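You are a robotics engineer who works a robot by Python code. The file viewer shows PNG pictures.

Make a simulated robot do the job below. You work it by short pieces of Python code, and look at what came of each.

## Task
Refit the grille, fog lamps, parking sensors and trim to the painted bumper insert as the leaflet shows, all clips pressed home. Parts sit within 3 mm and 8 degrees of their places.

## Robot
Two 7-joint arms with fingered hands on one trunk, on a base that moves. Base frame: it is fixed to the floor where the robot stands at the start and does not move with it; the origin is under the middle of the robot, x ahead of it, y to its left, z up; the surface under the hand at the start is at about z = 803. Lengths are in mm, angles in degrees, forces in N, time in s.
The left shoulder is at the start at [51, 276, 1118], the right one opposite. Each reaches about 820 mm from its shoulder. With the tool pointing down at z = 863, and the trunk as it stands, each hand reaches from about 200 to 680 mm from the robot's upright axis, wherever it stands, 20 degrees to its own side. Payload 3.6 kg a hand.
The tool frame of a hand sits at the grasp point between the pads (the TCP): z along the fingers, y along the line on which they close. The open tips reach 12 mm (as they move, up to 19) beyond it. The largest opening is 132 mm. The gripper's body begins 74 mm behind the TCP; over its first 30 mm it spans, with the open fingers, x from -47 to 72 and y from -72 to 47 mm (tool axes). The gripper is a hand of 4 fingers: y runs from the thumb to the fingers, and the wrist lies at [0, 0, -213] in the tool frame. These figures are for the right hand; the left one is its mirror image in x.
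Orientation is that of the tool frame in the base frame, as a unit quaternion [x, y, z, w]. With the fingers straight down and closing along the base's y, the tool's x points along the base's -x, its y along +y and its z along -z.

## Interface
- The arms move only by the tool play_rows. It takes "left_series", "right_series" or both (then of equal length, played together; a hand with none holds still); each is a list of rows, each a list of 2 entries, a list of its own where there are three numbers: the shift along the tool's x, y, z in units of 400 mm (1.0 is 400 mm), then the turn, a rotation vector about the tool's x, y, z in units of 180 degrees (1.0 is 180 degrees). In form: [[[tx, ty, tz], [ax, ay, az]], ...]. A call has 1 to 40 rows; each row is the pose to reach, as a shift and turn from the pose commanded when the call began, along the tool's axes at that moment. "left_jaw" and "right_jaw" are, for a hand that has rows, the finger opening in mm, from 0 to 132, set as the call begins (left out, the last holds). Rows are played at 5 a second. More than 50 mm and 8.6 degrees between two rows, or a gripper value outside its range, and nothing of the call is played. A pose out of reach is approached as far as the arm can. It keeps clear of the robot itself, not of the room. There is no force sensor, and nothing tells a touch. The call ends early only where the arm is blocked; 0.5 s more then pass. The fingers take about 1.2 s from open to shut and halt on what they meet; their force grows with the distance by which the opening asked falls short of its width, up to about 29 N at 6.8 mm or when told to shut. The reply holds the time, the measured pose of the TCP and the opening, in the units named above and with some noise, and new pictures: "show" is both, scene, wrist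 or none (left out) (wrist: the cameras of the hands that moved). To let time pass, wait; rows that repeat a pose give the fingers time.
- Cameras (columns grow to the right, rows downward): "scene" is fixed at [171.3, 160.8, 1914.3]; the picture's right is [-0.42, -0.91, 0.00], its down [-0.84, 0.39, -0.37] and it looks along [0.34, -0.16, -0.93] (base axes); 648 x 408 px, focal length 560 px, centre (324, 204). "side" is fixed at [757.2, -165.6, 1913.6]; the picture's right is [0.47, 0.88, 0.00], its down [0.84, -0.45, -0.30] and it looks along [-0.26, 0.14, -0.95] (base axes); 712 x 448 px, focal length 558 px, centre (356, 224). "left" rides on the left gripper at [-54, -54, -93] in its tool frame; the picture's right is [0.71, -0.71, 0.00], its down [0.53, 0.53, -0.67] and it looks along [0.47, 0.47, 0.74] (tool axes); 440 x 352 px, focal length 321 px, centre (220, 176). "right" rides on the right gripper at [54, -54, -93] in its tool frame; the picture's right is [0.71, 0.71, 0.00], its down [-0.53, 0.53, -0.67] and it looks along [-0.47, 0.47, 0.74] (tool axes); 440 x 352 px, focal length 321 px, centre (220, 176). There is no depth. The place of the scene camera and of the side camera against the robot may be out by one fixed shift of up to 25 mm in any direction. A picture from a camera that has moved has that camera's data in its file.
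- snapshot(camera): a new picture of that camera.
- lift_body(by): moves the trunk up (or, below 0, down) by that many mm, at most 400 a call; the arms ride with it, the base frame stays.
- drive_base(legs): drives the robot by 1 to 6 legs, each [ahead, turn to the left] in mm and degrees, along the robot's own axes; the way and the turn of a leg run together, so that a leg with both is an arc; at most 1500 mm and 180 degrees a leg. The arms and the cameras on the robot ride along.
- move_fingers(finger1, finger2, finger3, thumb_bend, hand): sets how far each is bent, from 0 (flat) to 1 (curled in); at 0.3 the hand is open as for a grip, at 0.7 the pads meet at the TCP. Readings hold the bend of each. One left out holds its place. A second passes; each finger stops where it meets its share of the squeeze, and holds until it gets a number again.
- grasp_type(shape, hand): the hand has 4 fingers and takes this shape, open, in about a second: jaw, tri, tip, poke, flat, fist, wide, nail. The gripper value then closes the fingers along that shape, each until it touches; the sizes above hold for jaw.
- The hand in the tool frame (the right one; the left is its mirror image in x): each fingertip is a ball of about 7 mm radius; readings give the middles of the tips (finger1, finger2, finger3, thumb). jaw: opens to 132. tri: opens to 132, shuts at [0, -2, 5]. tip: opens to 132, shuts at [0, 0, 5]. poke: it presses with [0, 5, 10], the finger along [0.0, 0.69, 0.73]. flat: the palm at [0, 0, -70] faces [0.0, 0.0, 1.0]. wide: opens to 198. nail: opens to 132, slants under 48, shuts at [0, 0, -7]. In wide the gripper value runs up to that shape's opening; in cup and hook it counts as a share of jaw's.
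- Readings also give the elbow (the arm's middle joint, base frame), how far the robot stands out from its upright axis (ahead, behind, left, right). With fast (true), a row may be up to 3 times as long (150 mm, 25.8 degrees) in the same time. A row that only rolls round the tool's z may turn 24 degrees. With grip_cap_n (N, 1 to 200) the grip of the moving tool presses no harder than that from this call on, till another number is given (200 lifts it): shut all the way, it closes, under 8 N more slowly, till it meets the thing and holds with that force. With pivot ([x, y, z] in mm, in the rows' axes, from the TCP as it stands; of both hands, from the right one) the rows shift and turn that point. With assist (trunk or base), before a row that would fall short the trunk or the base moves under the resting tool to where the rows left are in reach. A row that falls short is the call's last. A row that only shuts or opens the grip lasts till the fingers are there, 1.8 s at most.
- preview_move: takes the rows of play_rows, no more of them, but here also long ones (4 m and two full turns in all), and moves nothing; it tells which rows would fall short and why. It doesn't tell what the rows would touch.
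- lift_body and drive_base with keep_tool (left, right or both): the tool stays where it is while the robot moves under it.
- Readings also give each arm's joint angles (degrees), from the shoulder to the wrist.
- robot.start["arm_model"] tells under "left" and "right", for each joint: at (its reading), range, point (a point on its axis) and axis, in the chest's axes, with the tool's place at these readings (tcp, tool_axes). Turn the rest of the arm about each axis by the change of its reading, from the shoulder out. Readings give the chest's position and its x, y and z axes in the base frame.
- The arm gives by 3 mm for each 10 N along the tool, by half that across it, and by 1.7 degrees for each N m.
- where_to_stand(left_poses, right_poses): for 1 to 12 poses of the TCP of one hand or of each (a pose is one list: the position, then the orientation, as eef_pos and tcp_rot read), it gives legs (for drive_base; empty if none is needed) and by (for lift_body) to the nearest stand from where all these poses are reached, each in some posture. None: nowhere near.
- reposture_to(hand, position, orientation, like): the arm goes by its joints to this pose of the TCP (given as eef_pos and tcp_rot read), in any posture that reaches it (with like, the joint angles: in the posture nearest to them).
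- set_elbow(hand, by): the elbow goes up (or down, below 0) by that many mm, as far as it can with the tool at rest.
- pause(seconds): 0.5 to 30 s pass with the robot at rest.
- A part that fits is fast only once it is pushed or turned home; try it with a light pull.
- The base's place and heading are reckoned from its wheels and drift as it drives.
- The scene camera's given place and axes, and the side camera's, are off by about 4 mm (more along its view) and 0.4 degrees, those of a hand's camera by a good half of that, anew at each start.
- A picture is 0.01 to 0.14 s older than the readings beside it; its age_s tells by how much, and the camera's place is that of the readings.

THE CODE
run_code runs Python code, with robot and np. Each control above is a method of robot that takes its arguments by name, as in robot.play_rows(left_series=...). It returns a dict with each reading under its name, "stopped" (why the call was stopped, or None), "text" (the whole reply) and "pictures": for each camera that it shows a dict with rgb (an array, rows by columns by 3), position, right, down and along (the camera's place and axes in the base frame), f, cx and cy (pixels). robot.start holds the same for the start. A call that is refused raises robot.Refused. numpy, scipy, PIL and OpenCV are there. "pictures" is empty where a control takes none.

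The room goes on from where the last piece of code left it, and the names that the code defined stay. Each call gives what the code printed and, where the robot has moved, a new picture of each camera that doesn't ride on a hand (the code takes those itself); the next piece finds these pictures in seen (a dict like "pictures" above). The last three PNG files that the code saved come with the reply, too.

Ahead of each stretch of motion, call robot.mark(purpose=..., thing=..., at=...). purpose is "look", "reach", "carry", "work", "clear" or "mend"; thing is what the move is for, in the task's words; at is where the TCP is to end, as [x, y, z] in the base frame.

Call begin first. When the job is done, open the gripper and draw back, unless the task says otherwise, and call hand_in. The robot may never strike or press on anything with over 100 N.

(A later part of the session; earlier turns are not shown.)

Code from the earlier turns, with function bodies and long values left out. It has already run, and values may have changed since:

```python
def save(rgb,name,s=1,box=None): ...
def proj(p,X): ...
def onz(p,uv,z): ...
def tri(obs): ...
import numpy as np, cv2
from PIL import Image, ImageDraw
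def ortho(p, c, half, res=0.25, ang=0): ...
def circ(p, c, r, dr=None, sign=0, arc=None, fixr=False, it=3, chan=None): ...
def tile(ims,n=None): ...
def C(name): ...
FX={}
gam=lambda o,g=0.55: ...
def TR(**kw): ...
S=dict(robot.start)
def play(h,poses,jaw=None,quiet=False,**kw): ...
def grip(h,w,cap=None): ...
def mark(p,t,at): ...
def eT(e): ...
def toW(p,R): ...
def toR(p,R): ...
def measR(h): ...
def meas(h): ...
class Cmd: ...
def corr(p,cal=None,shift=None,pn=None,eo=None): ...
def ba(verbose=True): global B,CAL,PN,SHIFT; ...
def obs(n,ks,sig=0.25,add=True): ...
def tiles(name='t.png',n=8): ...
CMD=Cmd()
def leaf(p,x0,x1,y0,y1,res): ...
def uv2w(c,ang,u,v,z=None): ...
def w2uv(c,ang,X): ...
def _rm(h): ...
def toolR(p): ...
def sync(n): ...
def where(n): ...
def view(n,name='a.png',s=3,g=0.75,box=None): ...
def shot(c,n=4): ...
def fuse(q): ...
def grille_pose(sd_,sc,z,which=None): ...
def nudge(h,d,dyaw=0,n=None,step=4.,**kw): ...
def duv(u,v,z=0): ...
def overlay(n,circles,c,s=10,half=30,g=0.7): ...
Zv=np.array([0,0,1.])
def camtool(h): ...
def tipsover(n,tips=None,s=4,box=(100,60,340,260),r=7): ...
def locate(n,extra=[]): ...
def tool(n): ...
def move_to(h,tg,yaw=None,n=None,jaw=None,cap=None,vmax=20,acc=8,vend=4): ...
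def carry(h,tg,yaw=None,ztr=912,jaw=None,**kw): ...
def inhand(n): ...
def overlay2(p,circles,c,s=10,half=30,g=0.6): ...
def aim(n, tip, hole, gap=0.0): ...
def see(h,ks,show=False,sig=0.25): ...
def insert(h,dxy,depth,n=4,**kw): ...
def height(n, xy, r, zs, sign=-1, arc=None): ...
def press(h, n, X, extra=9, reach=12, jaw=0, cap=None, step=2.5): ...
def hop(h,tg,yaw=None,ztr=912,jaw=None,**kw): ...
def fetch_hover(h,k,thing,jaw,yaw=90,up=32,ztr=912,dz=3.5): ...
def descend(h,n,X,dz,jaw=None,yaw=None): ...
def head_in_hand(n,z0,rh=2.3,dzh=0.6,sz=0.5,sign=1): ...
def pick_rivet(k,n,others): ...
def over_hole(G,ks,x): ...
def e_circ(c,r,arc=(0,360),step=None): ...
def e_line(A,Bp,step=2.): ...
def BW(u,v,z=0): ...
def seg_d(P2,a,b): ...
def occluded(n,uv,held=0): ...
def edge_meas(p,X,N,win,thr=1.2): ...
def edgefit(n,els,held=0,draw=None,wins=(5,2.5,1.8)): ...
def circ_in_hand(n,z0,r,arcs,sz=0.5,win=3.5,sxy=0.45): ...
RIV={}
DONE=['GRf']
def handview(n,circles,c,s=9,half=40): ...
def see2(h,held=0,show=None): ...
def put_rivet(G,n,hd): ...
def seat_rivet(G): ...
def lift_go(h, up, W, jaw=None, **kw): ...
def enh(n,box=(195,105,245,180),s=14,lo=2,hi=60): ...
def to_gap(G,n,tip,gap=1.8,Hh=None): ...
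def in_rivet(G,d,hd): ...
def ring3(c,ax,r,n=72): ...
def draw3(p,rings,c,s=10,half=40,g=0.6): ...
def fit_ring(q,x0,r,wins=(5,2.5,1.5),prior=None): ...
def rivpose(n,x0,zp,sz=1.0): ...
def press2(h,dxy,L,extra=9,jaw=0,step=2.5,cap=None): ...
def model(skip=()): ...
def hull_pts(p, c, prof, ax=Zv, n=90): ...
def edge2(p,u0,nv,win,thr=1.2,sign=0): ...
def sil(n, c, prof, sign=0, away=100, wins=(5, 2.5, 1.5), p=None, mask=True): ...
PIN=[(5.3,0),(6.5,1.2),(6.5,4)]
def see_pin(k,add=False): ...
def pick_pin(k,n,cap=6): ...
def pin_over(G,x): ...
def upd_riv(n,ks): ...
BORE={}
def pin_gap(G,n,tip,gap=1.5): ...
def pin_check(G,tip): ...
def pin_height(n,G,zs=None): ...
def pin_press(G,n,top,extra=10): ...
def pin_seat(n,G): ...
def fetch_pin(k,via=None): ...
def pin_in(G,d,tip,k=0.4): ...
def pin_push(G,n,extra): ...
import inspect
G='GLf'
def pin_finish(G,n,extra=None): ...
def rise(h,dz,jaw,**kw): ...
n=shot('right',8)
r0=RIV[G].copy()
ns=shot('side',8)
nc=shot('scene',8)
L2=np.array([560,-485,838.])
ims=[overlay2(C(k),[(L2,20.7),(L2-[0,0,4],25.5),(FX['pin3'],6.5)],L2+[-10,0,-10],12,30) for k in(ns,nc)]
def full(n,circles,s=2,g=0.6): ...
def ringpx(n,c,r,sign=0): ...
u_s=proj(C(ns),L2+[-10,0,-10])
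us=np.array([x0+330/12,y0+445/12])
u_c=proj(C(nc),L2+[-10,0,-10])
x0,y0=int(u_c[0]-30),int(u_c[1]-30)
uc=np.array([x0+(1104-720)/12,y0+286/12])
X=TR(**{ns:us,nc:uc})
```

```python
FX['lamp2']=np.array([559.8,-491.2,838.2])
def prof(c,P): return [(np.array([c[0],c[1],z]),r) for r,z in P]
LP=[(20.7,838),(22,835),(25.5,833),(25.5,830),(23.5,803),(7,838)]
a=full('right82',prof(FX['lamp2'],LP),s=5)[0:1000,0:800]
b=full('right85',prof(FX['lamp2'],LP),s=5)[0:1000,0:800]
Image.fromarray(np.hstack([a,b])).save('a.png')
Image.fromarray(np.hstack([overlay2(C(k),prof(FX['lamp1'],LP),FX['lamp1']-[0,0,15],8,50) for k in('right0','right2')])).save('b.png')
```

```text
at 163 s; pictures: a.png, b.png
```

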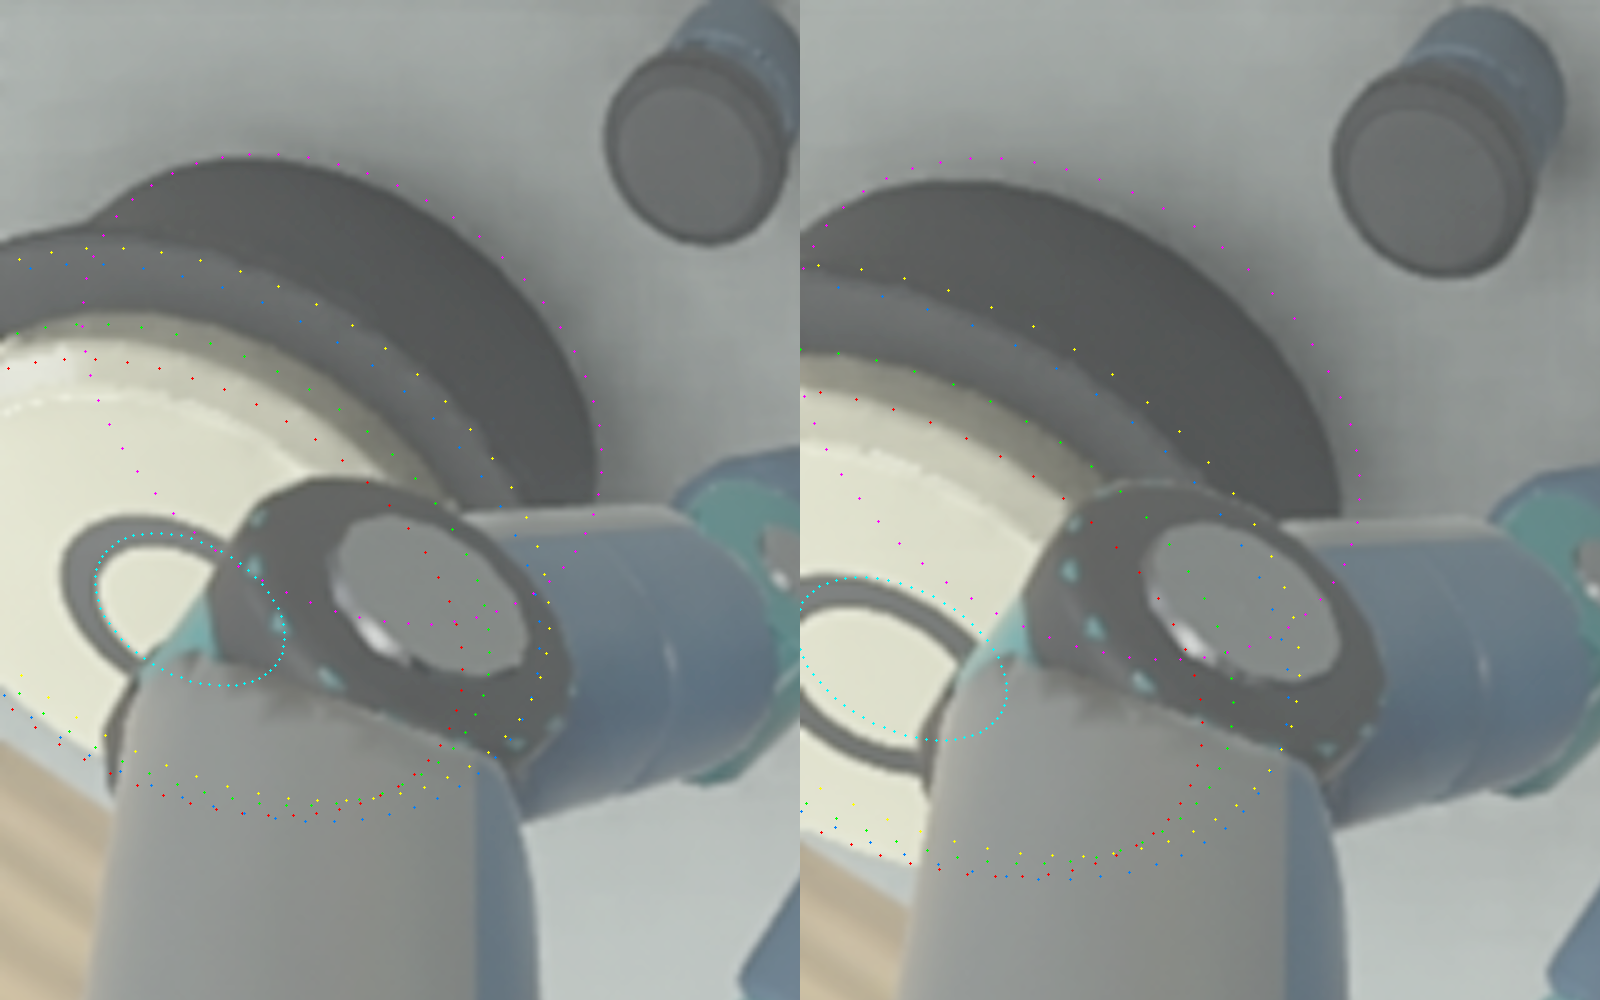

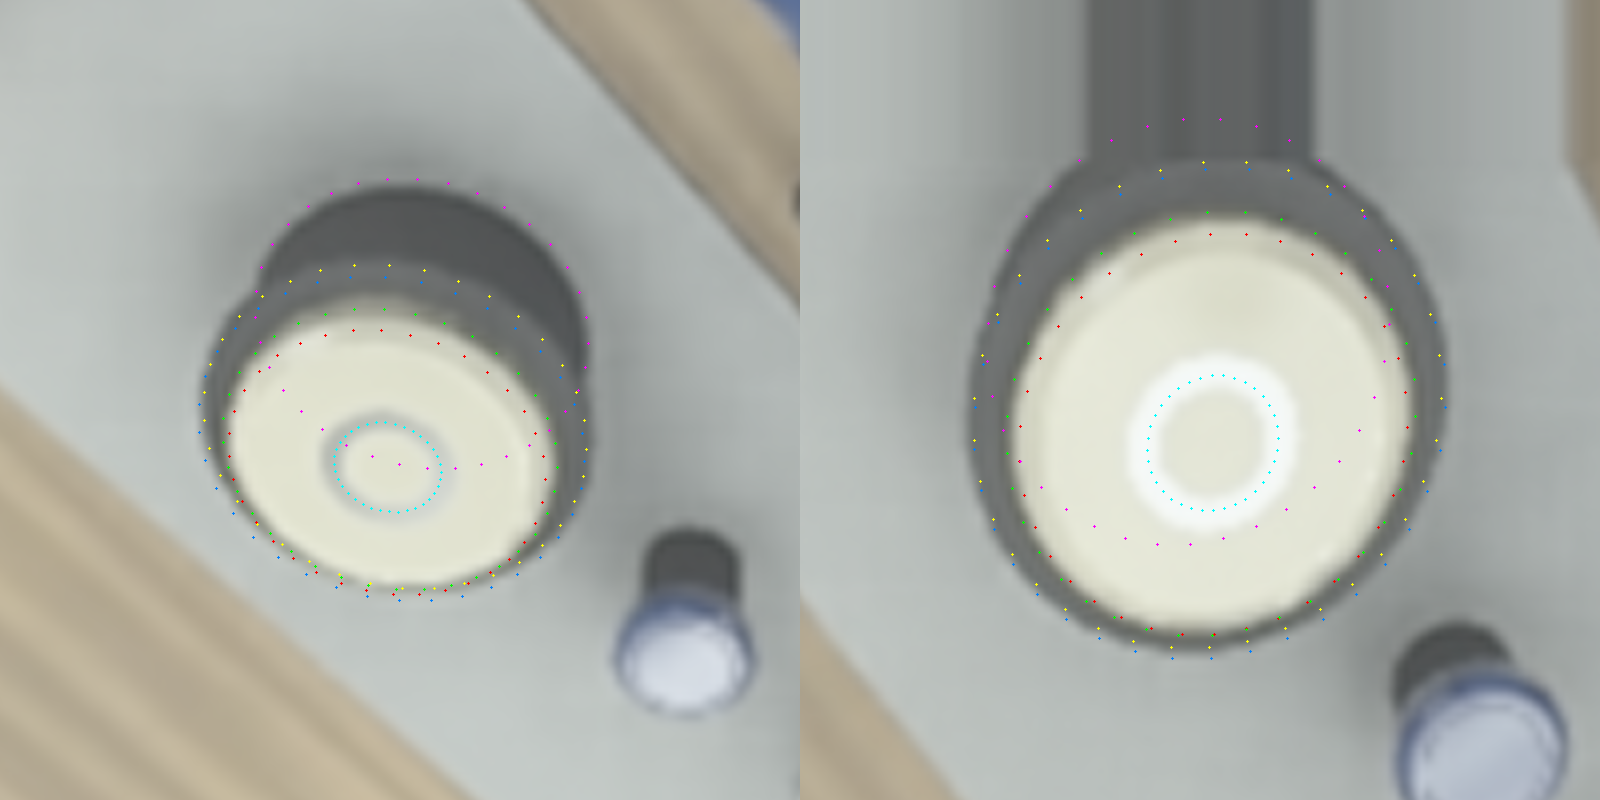

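```python
YP=124.5; k='pin3'; X=FX[k]; mark('reach','rivet pin',X+[0,0,3]); p0=CMD['right'][0]
W=[([p0[0],p0[1],912],90),([X[0],X[1],905],YP),(X+[0,0,28],YP)]
lift_go('right',[6],W,jaw=24,rad=45); print(S['right_fingertips'])
n,x=see_pin(k)
Image.fromarray(np.hstack([full(n,prof(FX['lamp2'],LP)),handview(n,[(x+d*Zv,r) for r,d in PIN],x+8*Zv,8,44)])).save('a.png')
```

```text
right t 167.4 pos [ 510.4 -481.   851.4] err [ 0.56  0.93 -1.26] rot err [ 0.07 -0.22  0.05] yaw 124.6 w 24.3 stop None
[[18.0, -0.9, 5.4], [-1.3, 17.8, 5.3], [-18.5, 0.3, 4.4], [-0.2, -19.2, 5.2]]
pin3 [-0.55  0.2   0.  ] [52, 0.1, 0.14]
pn [ 0.49 -0.15 -0.04 -0.01 -0.02 -0.01] res 0.1
right96 tool [ 510.65 -481.25  851.71] d [ 0.81  0.68 -0.95] drot [-0.04 -0.2   0.01]
in tool [ 1.12 -0.03 27.04]
at 167 s; pictures: scene, side, a.png
```

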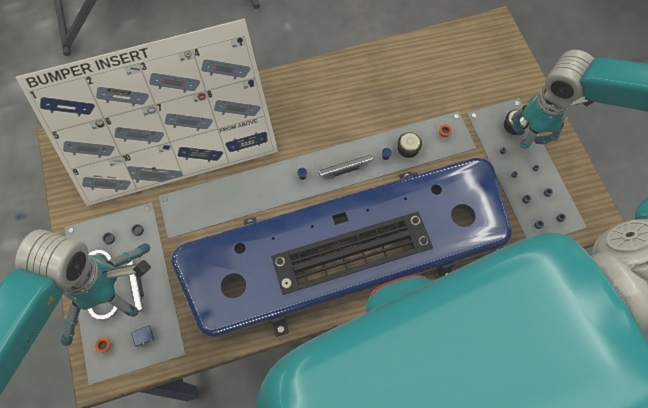

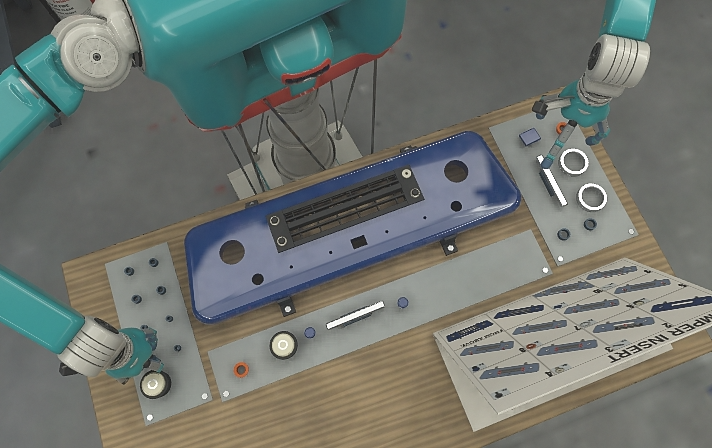

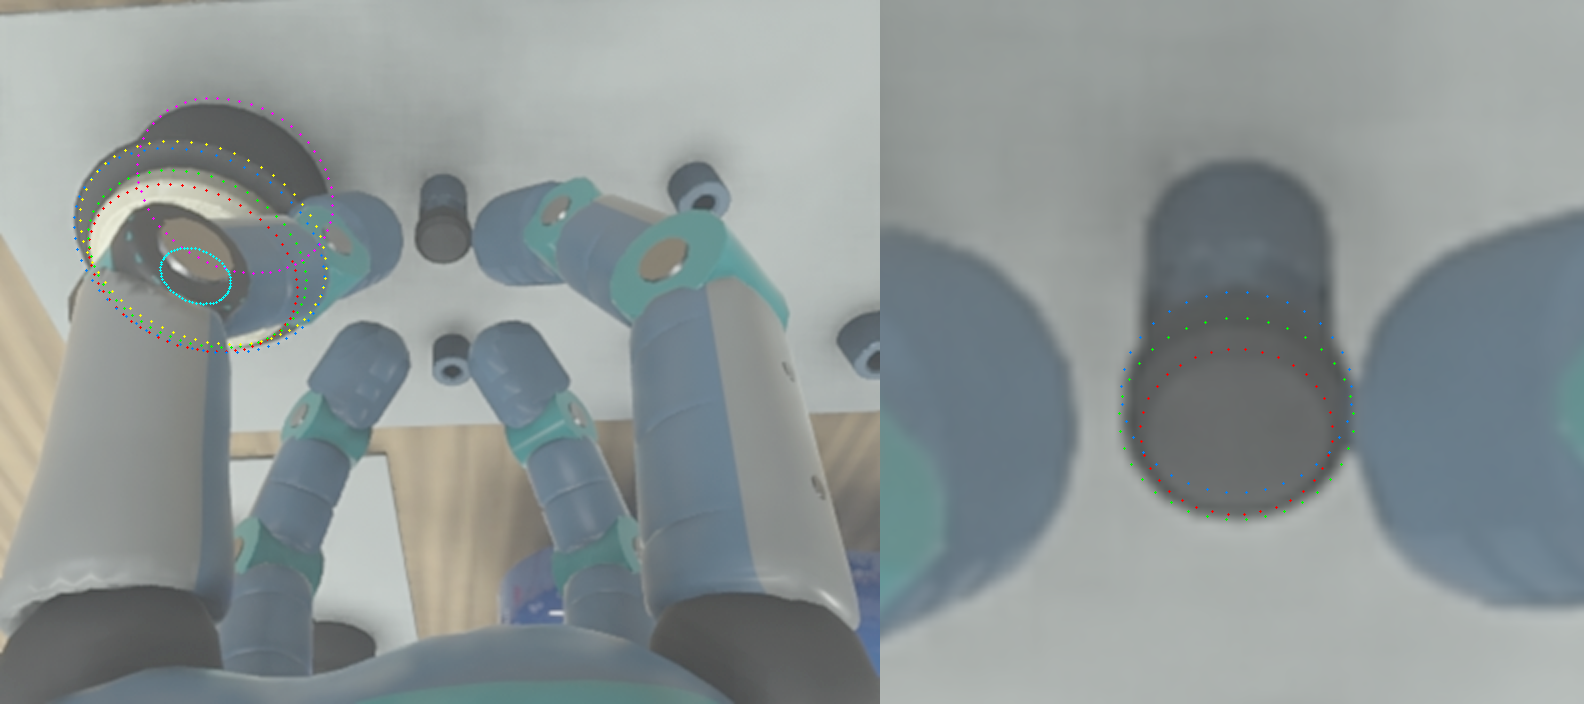

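```python
t,R=tool(n); d=R@x
insert('right',d[:2]*0.8,x[2]-2.7,n=6); print(S['right_fingertips'])
n,x=see_pin(k)
Image.fromarray(np.hstack([full(n,prof(FX['lamp2'],LP)),handview(n,[(x+d*Zv,r) for r,d in PIN],x+8*Zv,8,44)])).save('a.png')
```

```text
right t 168.9 pos [ 508.9 -482.4  827.4] err [-0.3   0.08 -0.91] rot err [-0.04 -0.25  0.05] yaw 124.6 w 24.3 stop None
[[18.0, -0.9, 5.4], [-1.3, 17.8, 5.3], [-18.5, 0.3, 4.4], [-0.2, -19.2, 5.2]]
pin3 [-0.74 -0.8   0.  ] [52, 0.09, 0.15]
pn [ 0.61  0.41  0.41  0.02 -0.02 -0.01] res 0.2
right97 tool [ 509.63 -482.16  827.79] d [ 0.44  0.31 -0.53] drot [-0.09 -0.19 -0.02]
in tool [-0.3   0.08  3.13]
at 169 s; pictures: scene, side, a.png
```

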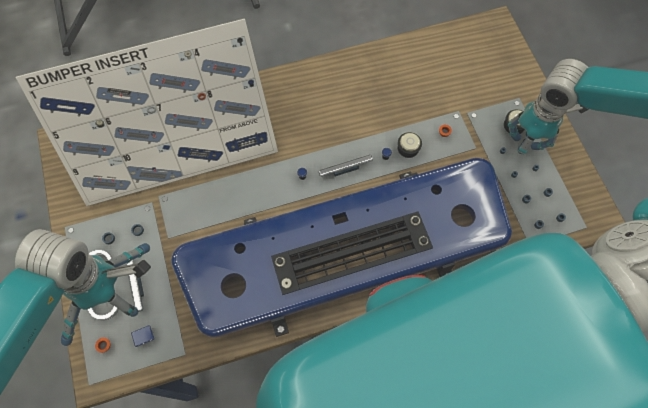

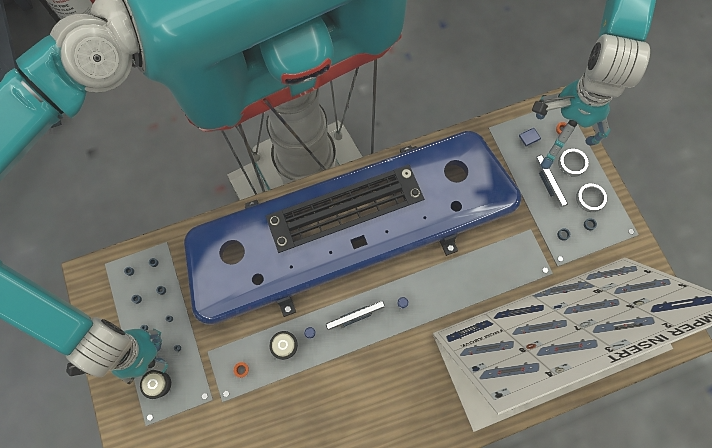

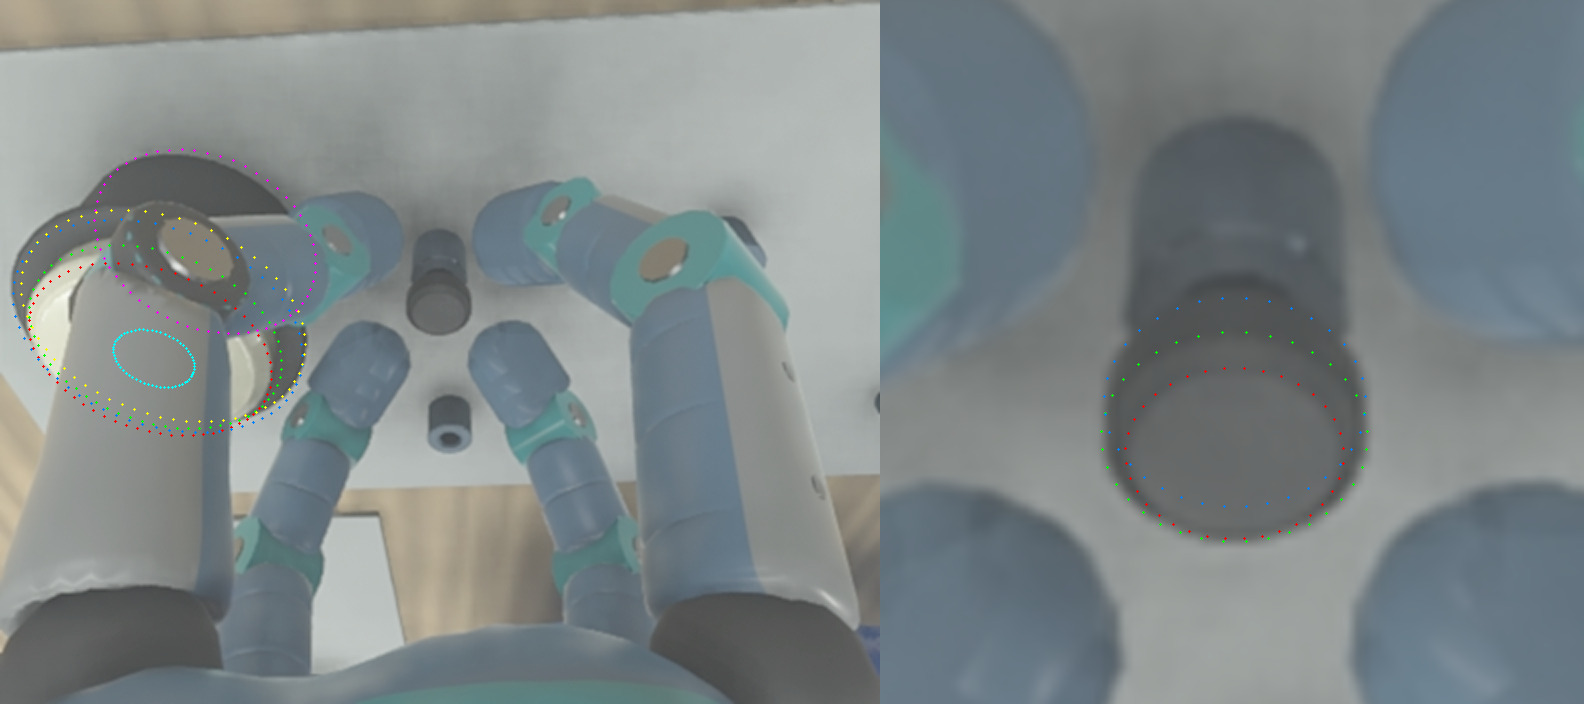

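```python
grip('right',0,cap=6); print(S['right_fingertips'])
G='GLn'; H=RIV[G]; p0=CMD['right'][0]; mark('carry','rivet pin',H+[0,0,14])
W=[([p0[0],p0[1],918],YP),([H[0],H[1],918],YP),(H+[0,0,35],YP)]
lift_go('right',[5,16],W,rad=35); print(S['right_fingertips'])
n=shot('right',10); im=edgefit(n,model(DONE),8); t,R=where(n); Ht=R.T@(H-t); print('rivet in tool',Ht)
Image.fromarray(np.hstack([handview(n,[(x,5.3),(x+21.5*Zv,2.1),(Ht,8.9),(Ht,3.3)],x+17*Zv,11,40),im])).save('a.png')
tip0=np.array([0,0,x[2]+21.5])
Image.fromarray(handview(n,[(tip0,1.4),(tip0-[0,0,1.5],2.1)],[0,0,22],18,16)).save('b.png')
```

```text
right t 170.2 pos [ 508.9 -482.4  827.8] err [-0.3   0.08 -0.51] rot err [-0.04 -0.25 -0.06] yaw 124.4 w 9.2 stop None
[[10.0, -0.1, 5.8], [-0.4, 11.5, 5.2], [-12.1, 0.6, 4.7], [0.5, -11.1, 5.2]]
right t 175.1 pos [432.5 116.  905.2] err [ 1.41 -0.17  1.38] rot err [ 0.51 -0.08  0.05] yaw 124.6 w 9.1 stop None
[[10.0, 0.0, 5.6], [-0.5, 11.2, 6.2], [-12.1, 0.6, 4.7], [0.5, -11.1, 5.2]]
edgefit right98 pn [-0.1  -0.02  0.04 -0.    0.06  0.1 ] sd [0.19 0.14 0.21] n 167 good 117 rms 0.25
right98 tool [431.01 116.45 905.01] d [-0.08  0.28  1.19] drot [0.44 0.06 0.08]
rivet in tool [ 0.22 -0.53 36.18]
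at 175 s; pictures: scene, side, a.png, b.png
```

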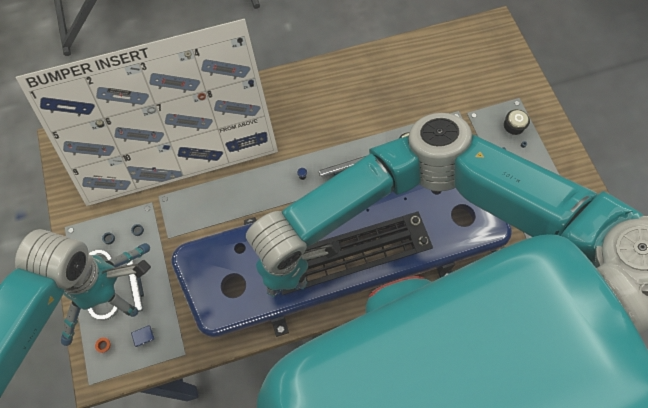

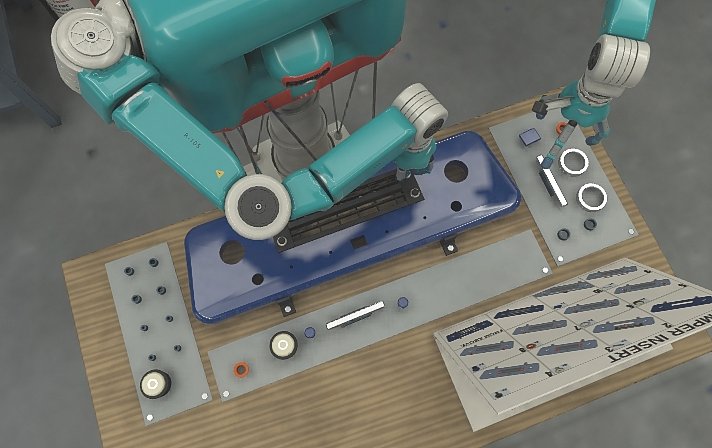

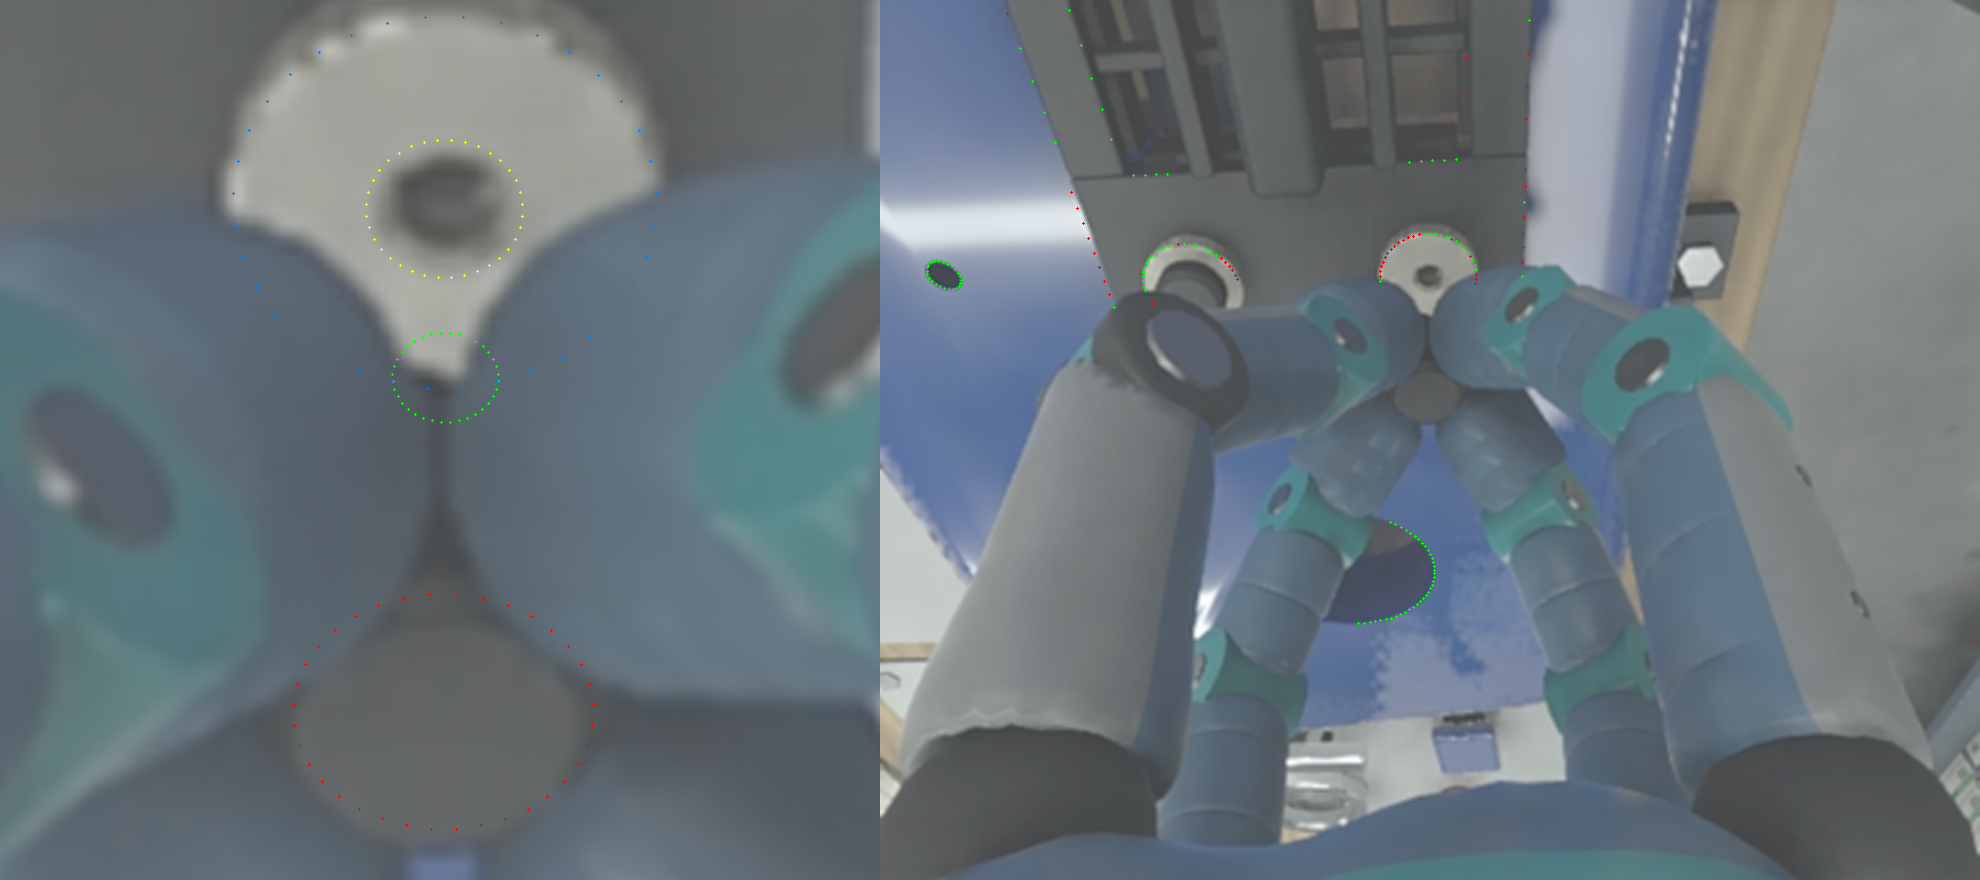

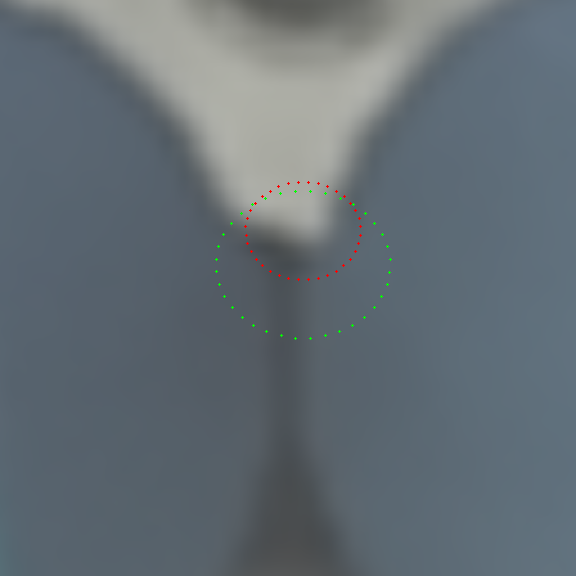

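```python
BORE[G]=RIV[G].copy(); tip=np.array([-1.35,-0.25,24.2])
n,d=pin_gap(G,n,tip)
```

```text
aim [ -1.15  -1.03 -10.49]
right t 176.1 pos [431.2 116.7 893.3] err [ 1.25  1.56 -0.03] rot err [ 0.44  0.14 -0.06] yaw 124.4 w 9.1 stop None
edgefit right99 pn [-0.1  -0.77  0.53  0.03  0.03  0.06] sd [0.22 0.13 0.22] n 139 good 95 rms 0.21
right99 tool [430.68 116.21 893.82] d [0.74 1.07 0.48] drot [ 0.43  0.1  -0.01]
aim [-0.8  -0.78 -0.8 ]
at 176 s; pictures: scene, side, a.png
```

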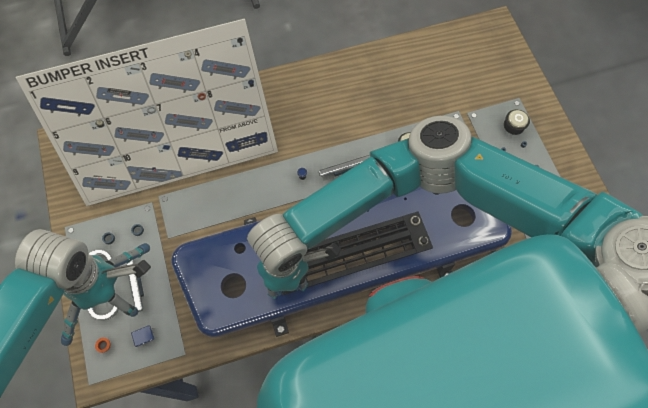

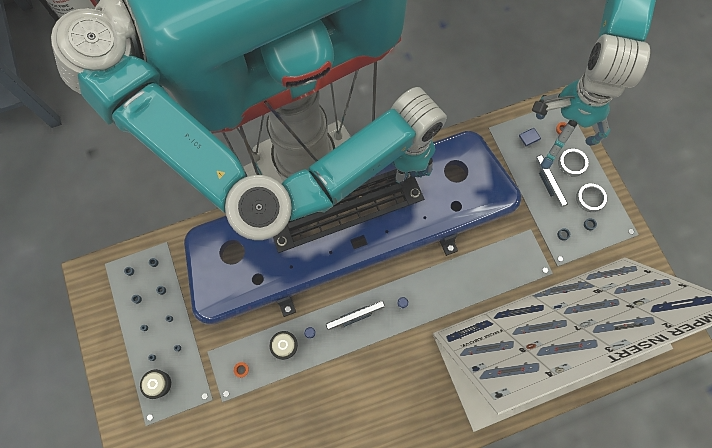

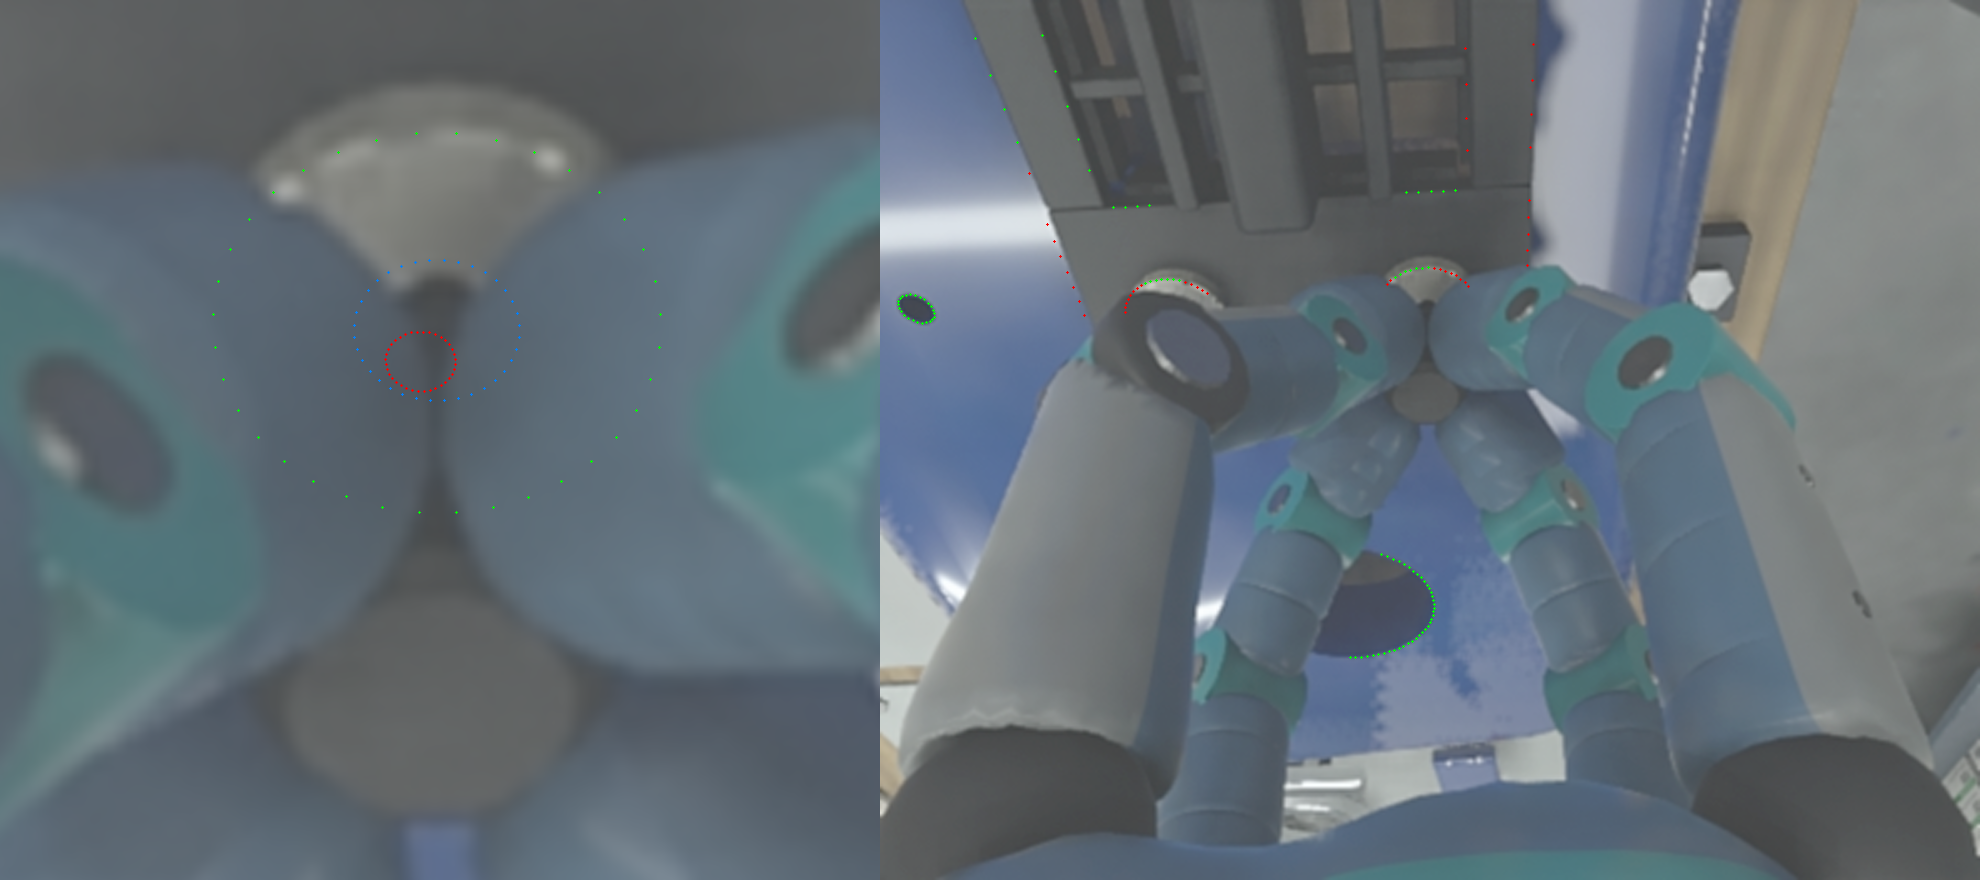

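```python
n=pin_in(G,d,tip,k=0.9)
```

```text
right t 177.6 pos [429.9 115.9 887.2] err [0.68 1.46 1.96] rot err [ 0.62 -0.05  0.05] yaw 124.6 w 9.6 stop None
edgefit right100 pn [ 0.08 -0.53  0.15  0.01  0.04  0.08] sd [0.17 0.14 0.18] n 107 good 79 rms 0.17
right100 tool [429.95 114.89 887.06] d [0.72 0.45 1.83] drot [0.56 0.01 0.09]
aim [-0.1   0.48  5.96]
[[10.6, 0.4, 5.1], [0.5, 11.1, 5.4], [-11.2, 0.2, 4.4], [0.5, -11.1, 5.2]]
at 178 s; pictures: scene, side, a.png
```

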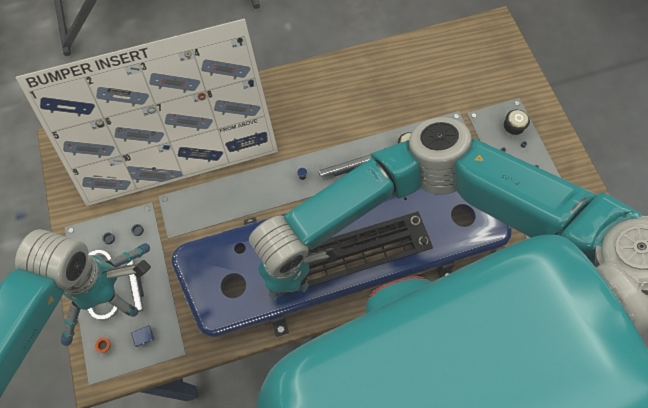

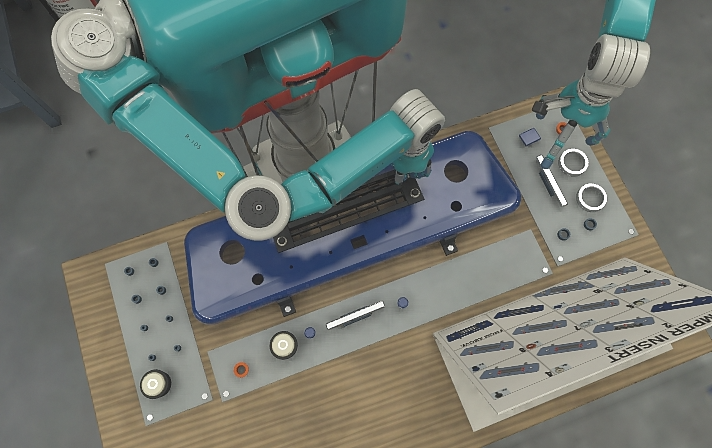

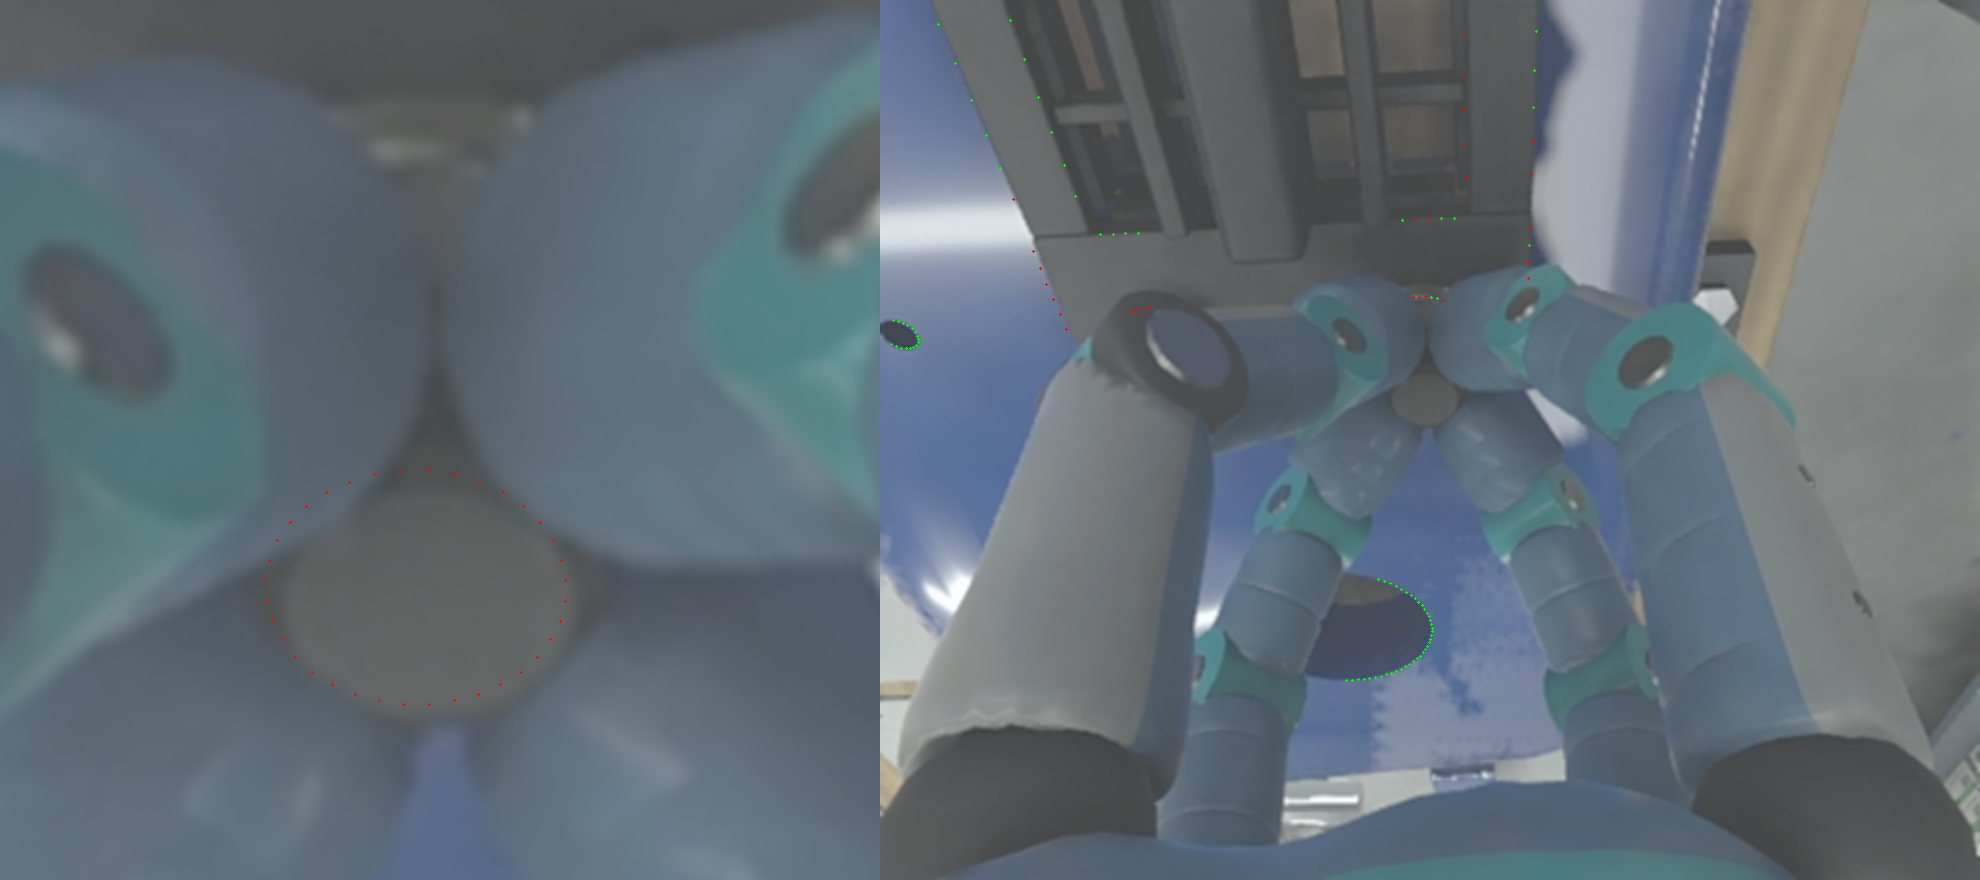

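```python
n=pin_finish(G,n); print(tool(n)[0]-BORE[G])
```

```text
right t 179.9 pos [430.2 116.  901.4] err [-0.17  0.28  0.9 ] rot err [ 0.62 -0.05  0.05] yaw 124.6 w 23.8 stop None
edgefit right101 pn [ 0.06 -0.03 -0.16 -0.03 -0.01 -0.01] sd [0.22 0.13 0.21] n 155 good 99 rms 0.18
right101 tool [430.37 116.   901.48] d [-0.01  0.29  0.98] drot [ 0.46 -0.01 -0.01]
[-0.73 -0.17 32.65]
at 180 s; pictures: scene, side, b.png
```

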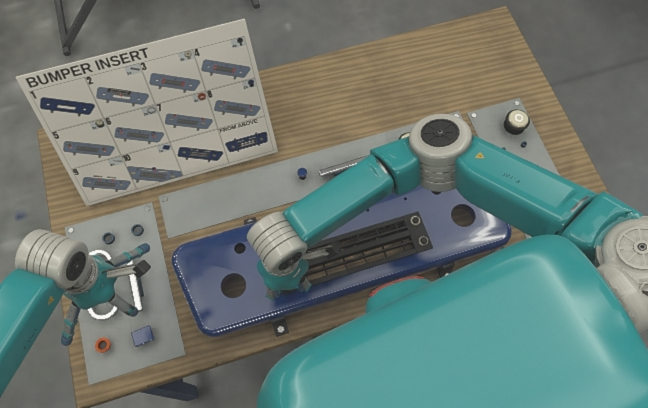

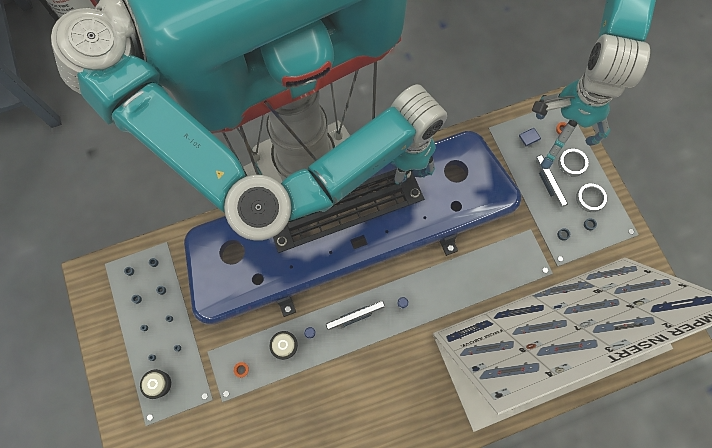

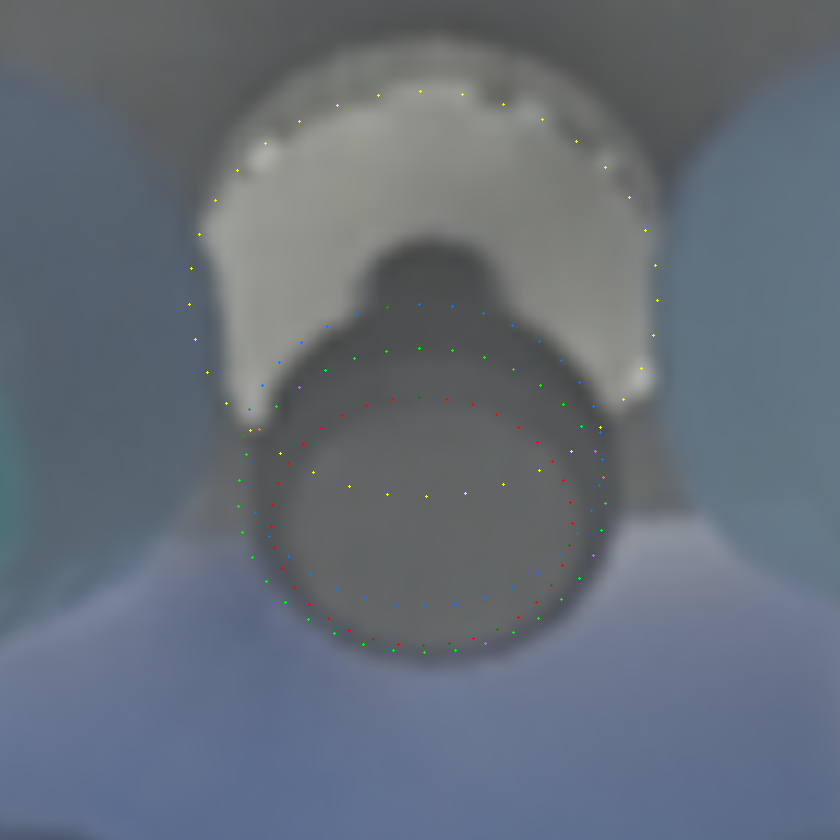

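```python
n=pin_push(G,n,10)
mark('clear','rivet pin',BORE[G]+[0,0,34])
rise('right',28,60)
n=shot('right',8); im=edgefit(n,model(DONE),0); where(n)
r0=RIV[G].copy(); Image.fromarray(pin_seat(n,G)).save('a.png'); RIV[G]=r0; BORE[G]=r0.copy()
```

```text
right t 183.6 pos [433.2 118.  886.5] err [ 2.39  2.18 11.36] rot err [ 0.76 -0.12 -0.06] yaw 124.4 w 0.0 stop None
[[2.9, -0.4, 4.8], [-0.8, 5.5, 5.2], [-4.9, -0.1, 6.6], [0.7, -4.3, 5.1]]
edgefit right102 pn [-0.42 -0.62  0.53  0.    0.05  0.1 ] sd [0.19 0.12 0.23] n 144 good 90 rms 0.18
right102 tool [432.04 117.61 886.54] d [ 1.24  1.8  11.4 ] drot [ 0.76 -0.12  0.08]
TCP over rivet [ 0.95  1.45 17.72]
right t 184.7 pos [433.4 116.3 904.7] err [2.59 0.48 1.56] rot err [ 0.51 -0.08 -0.06] yaw 124.4 w 60.6 stop None
edgefit right103 pn [-0.51  0.57 -0.66  0.    0.04  0.09] sd [0.19 0.13 0.2 ] n 189 good 147 rms 0.25
right103 tool [432.42 116.88 904.16] d [1.61 1.07 1.02] drot [0.5  0.   0.08]
GLn bore [ 0.6  -0.35] 2.35 rim [-0.11 -0.11] 67
gap under pin head 1.5
at 185 s; pictures: scene, side, a.png
```

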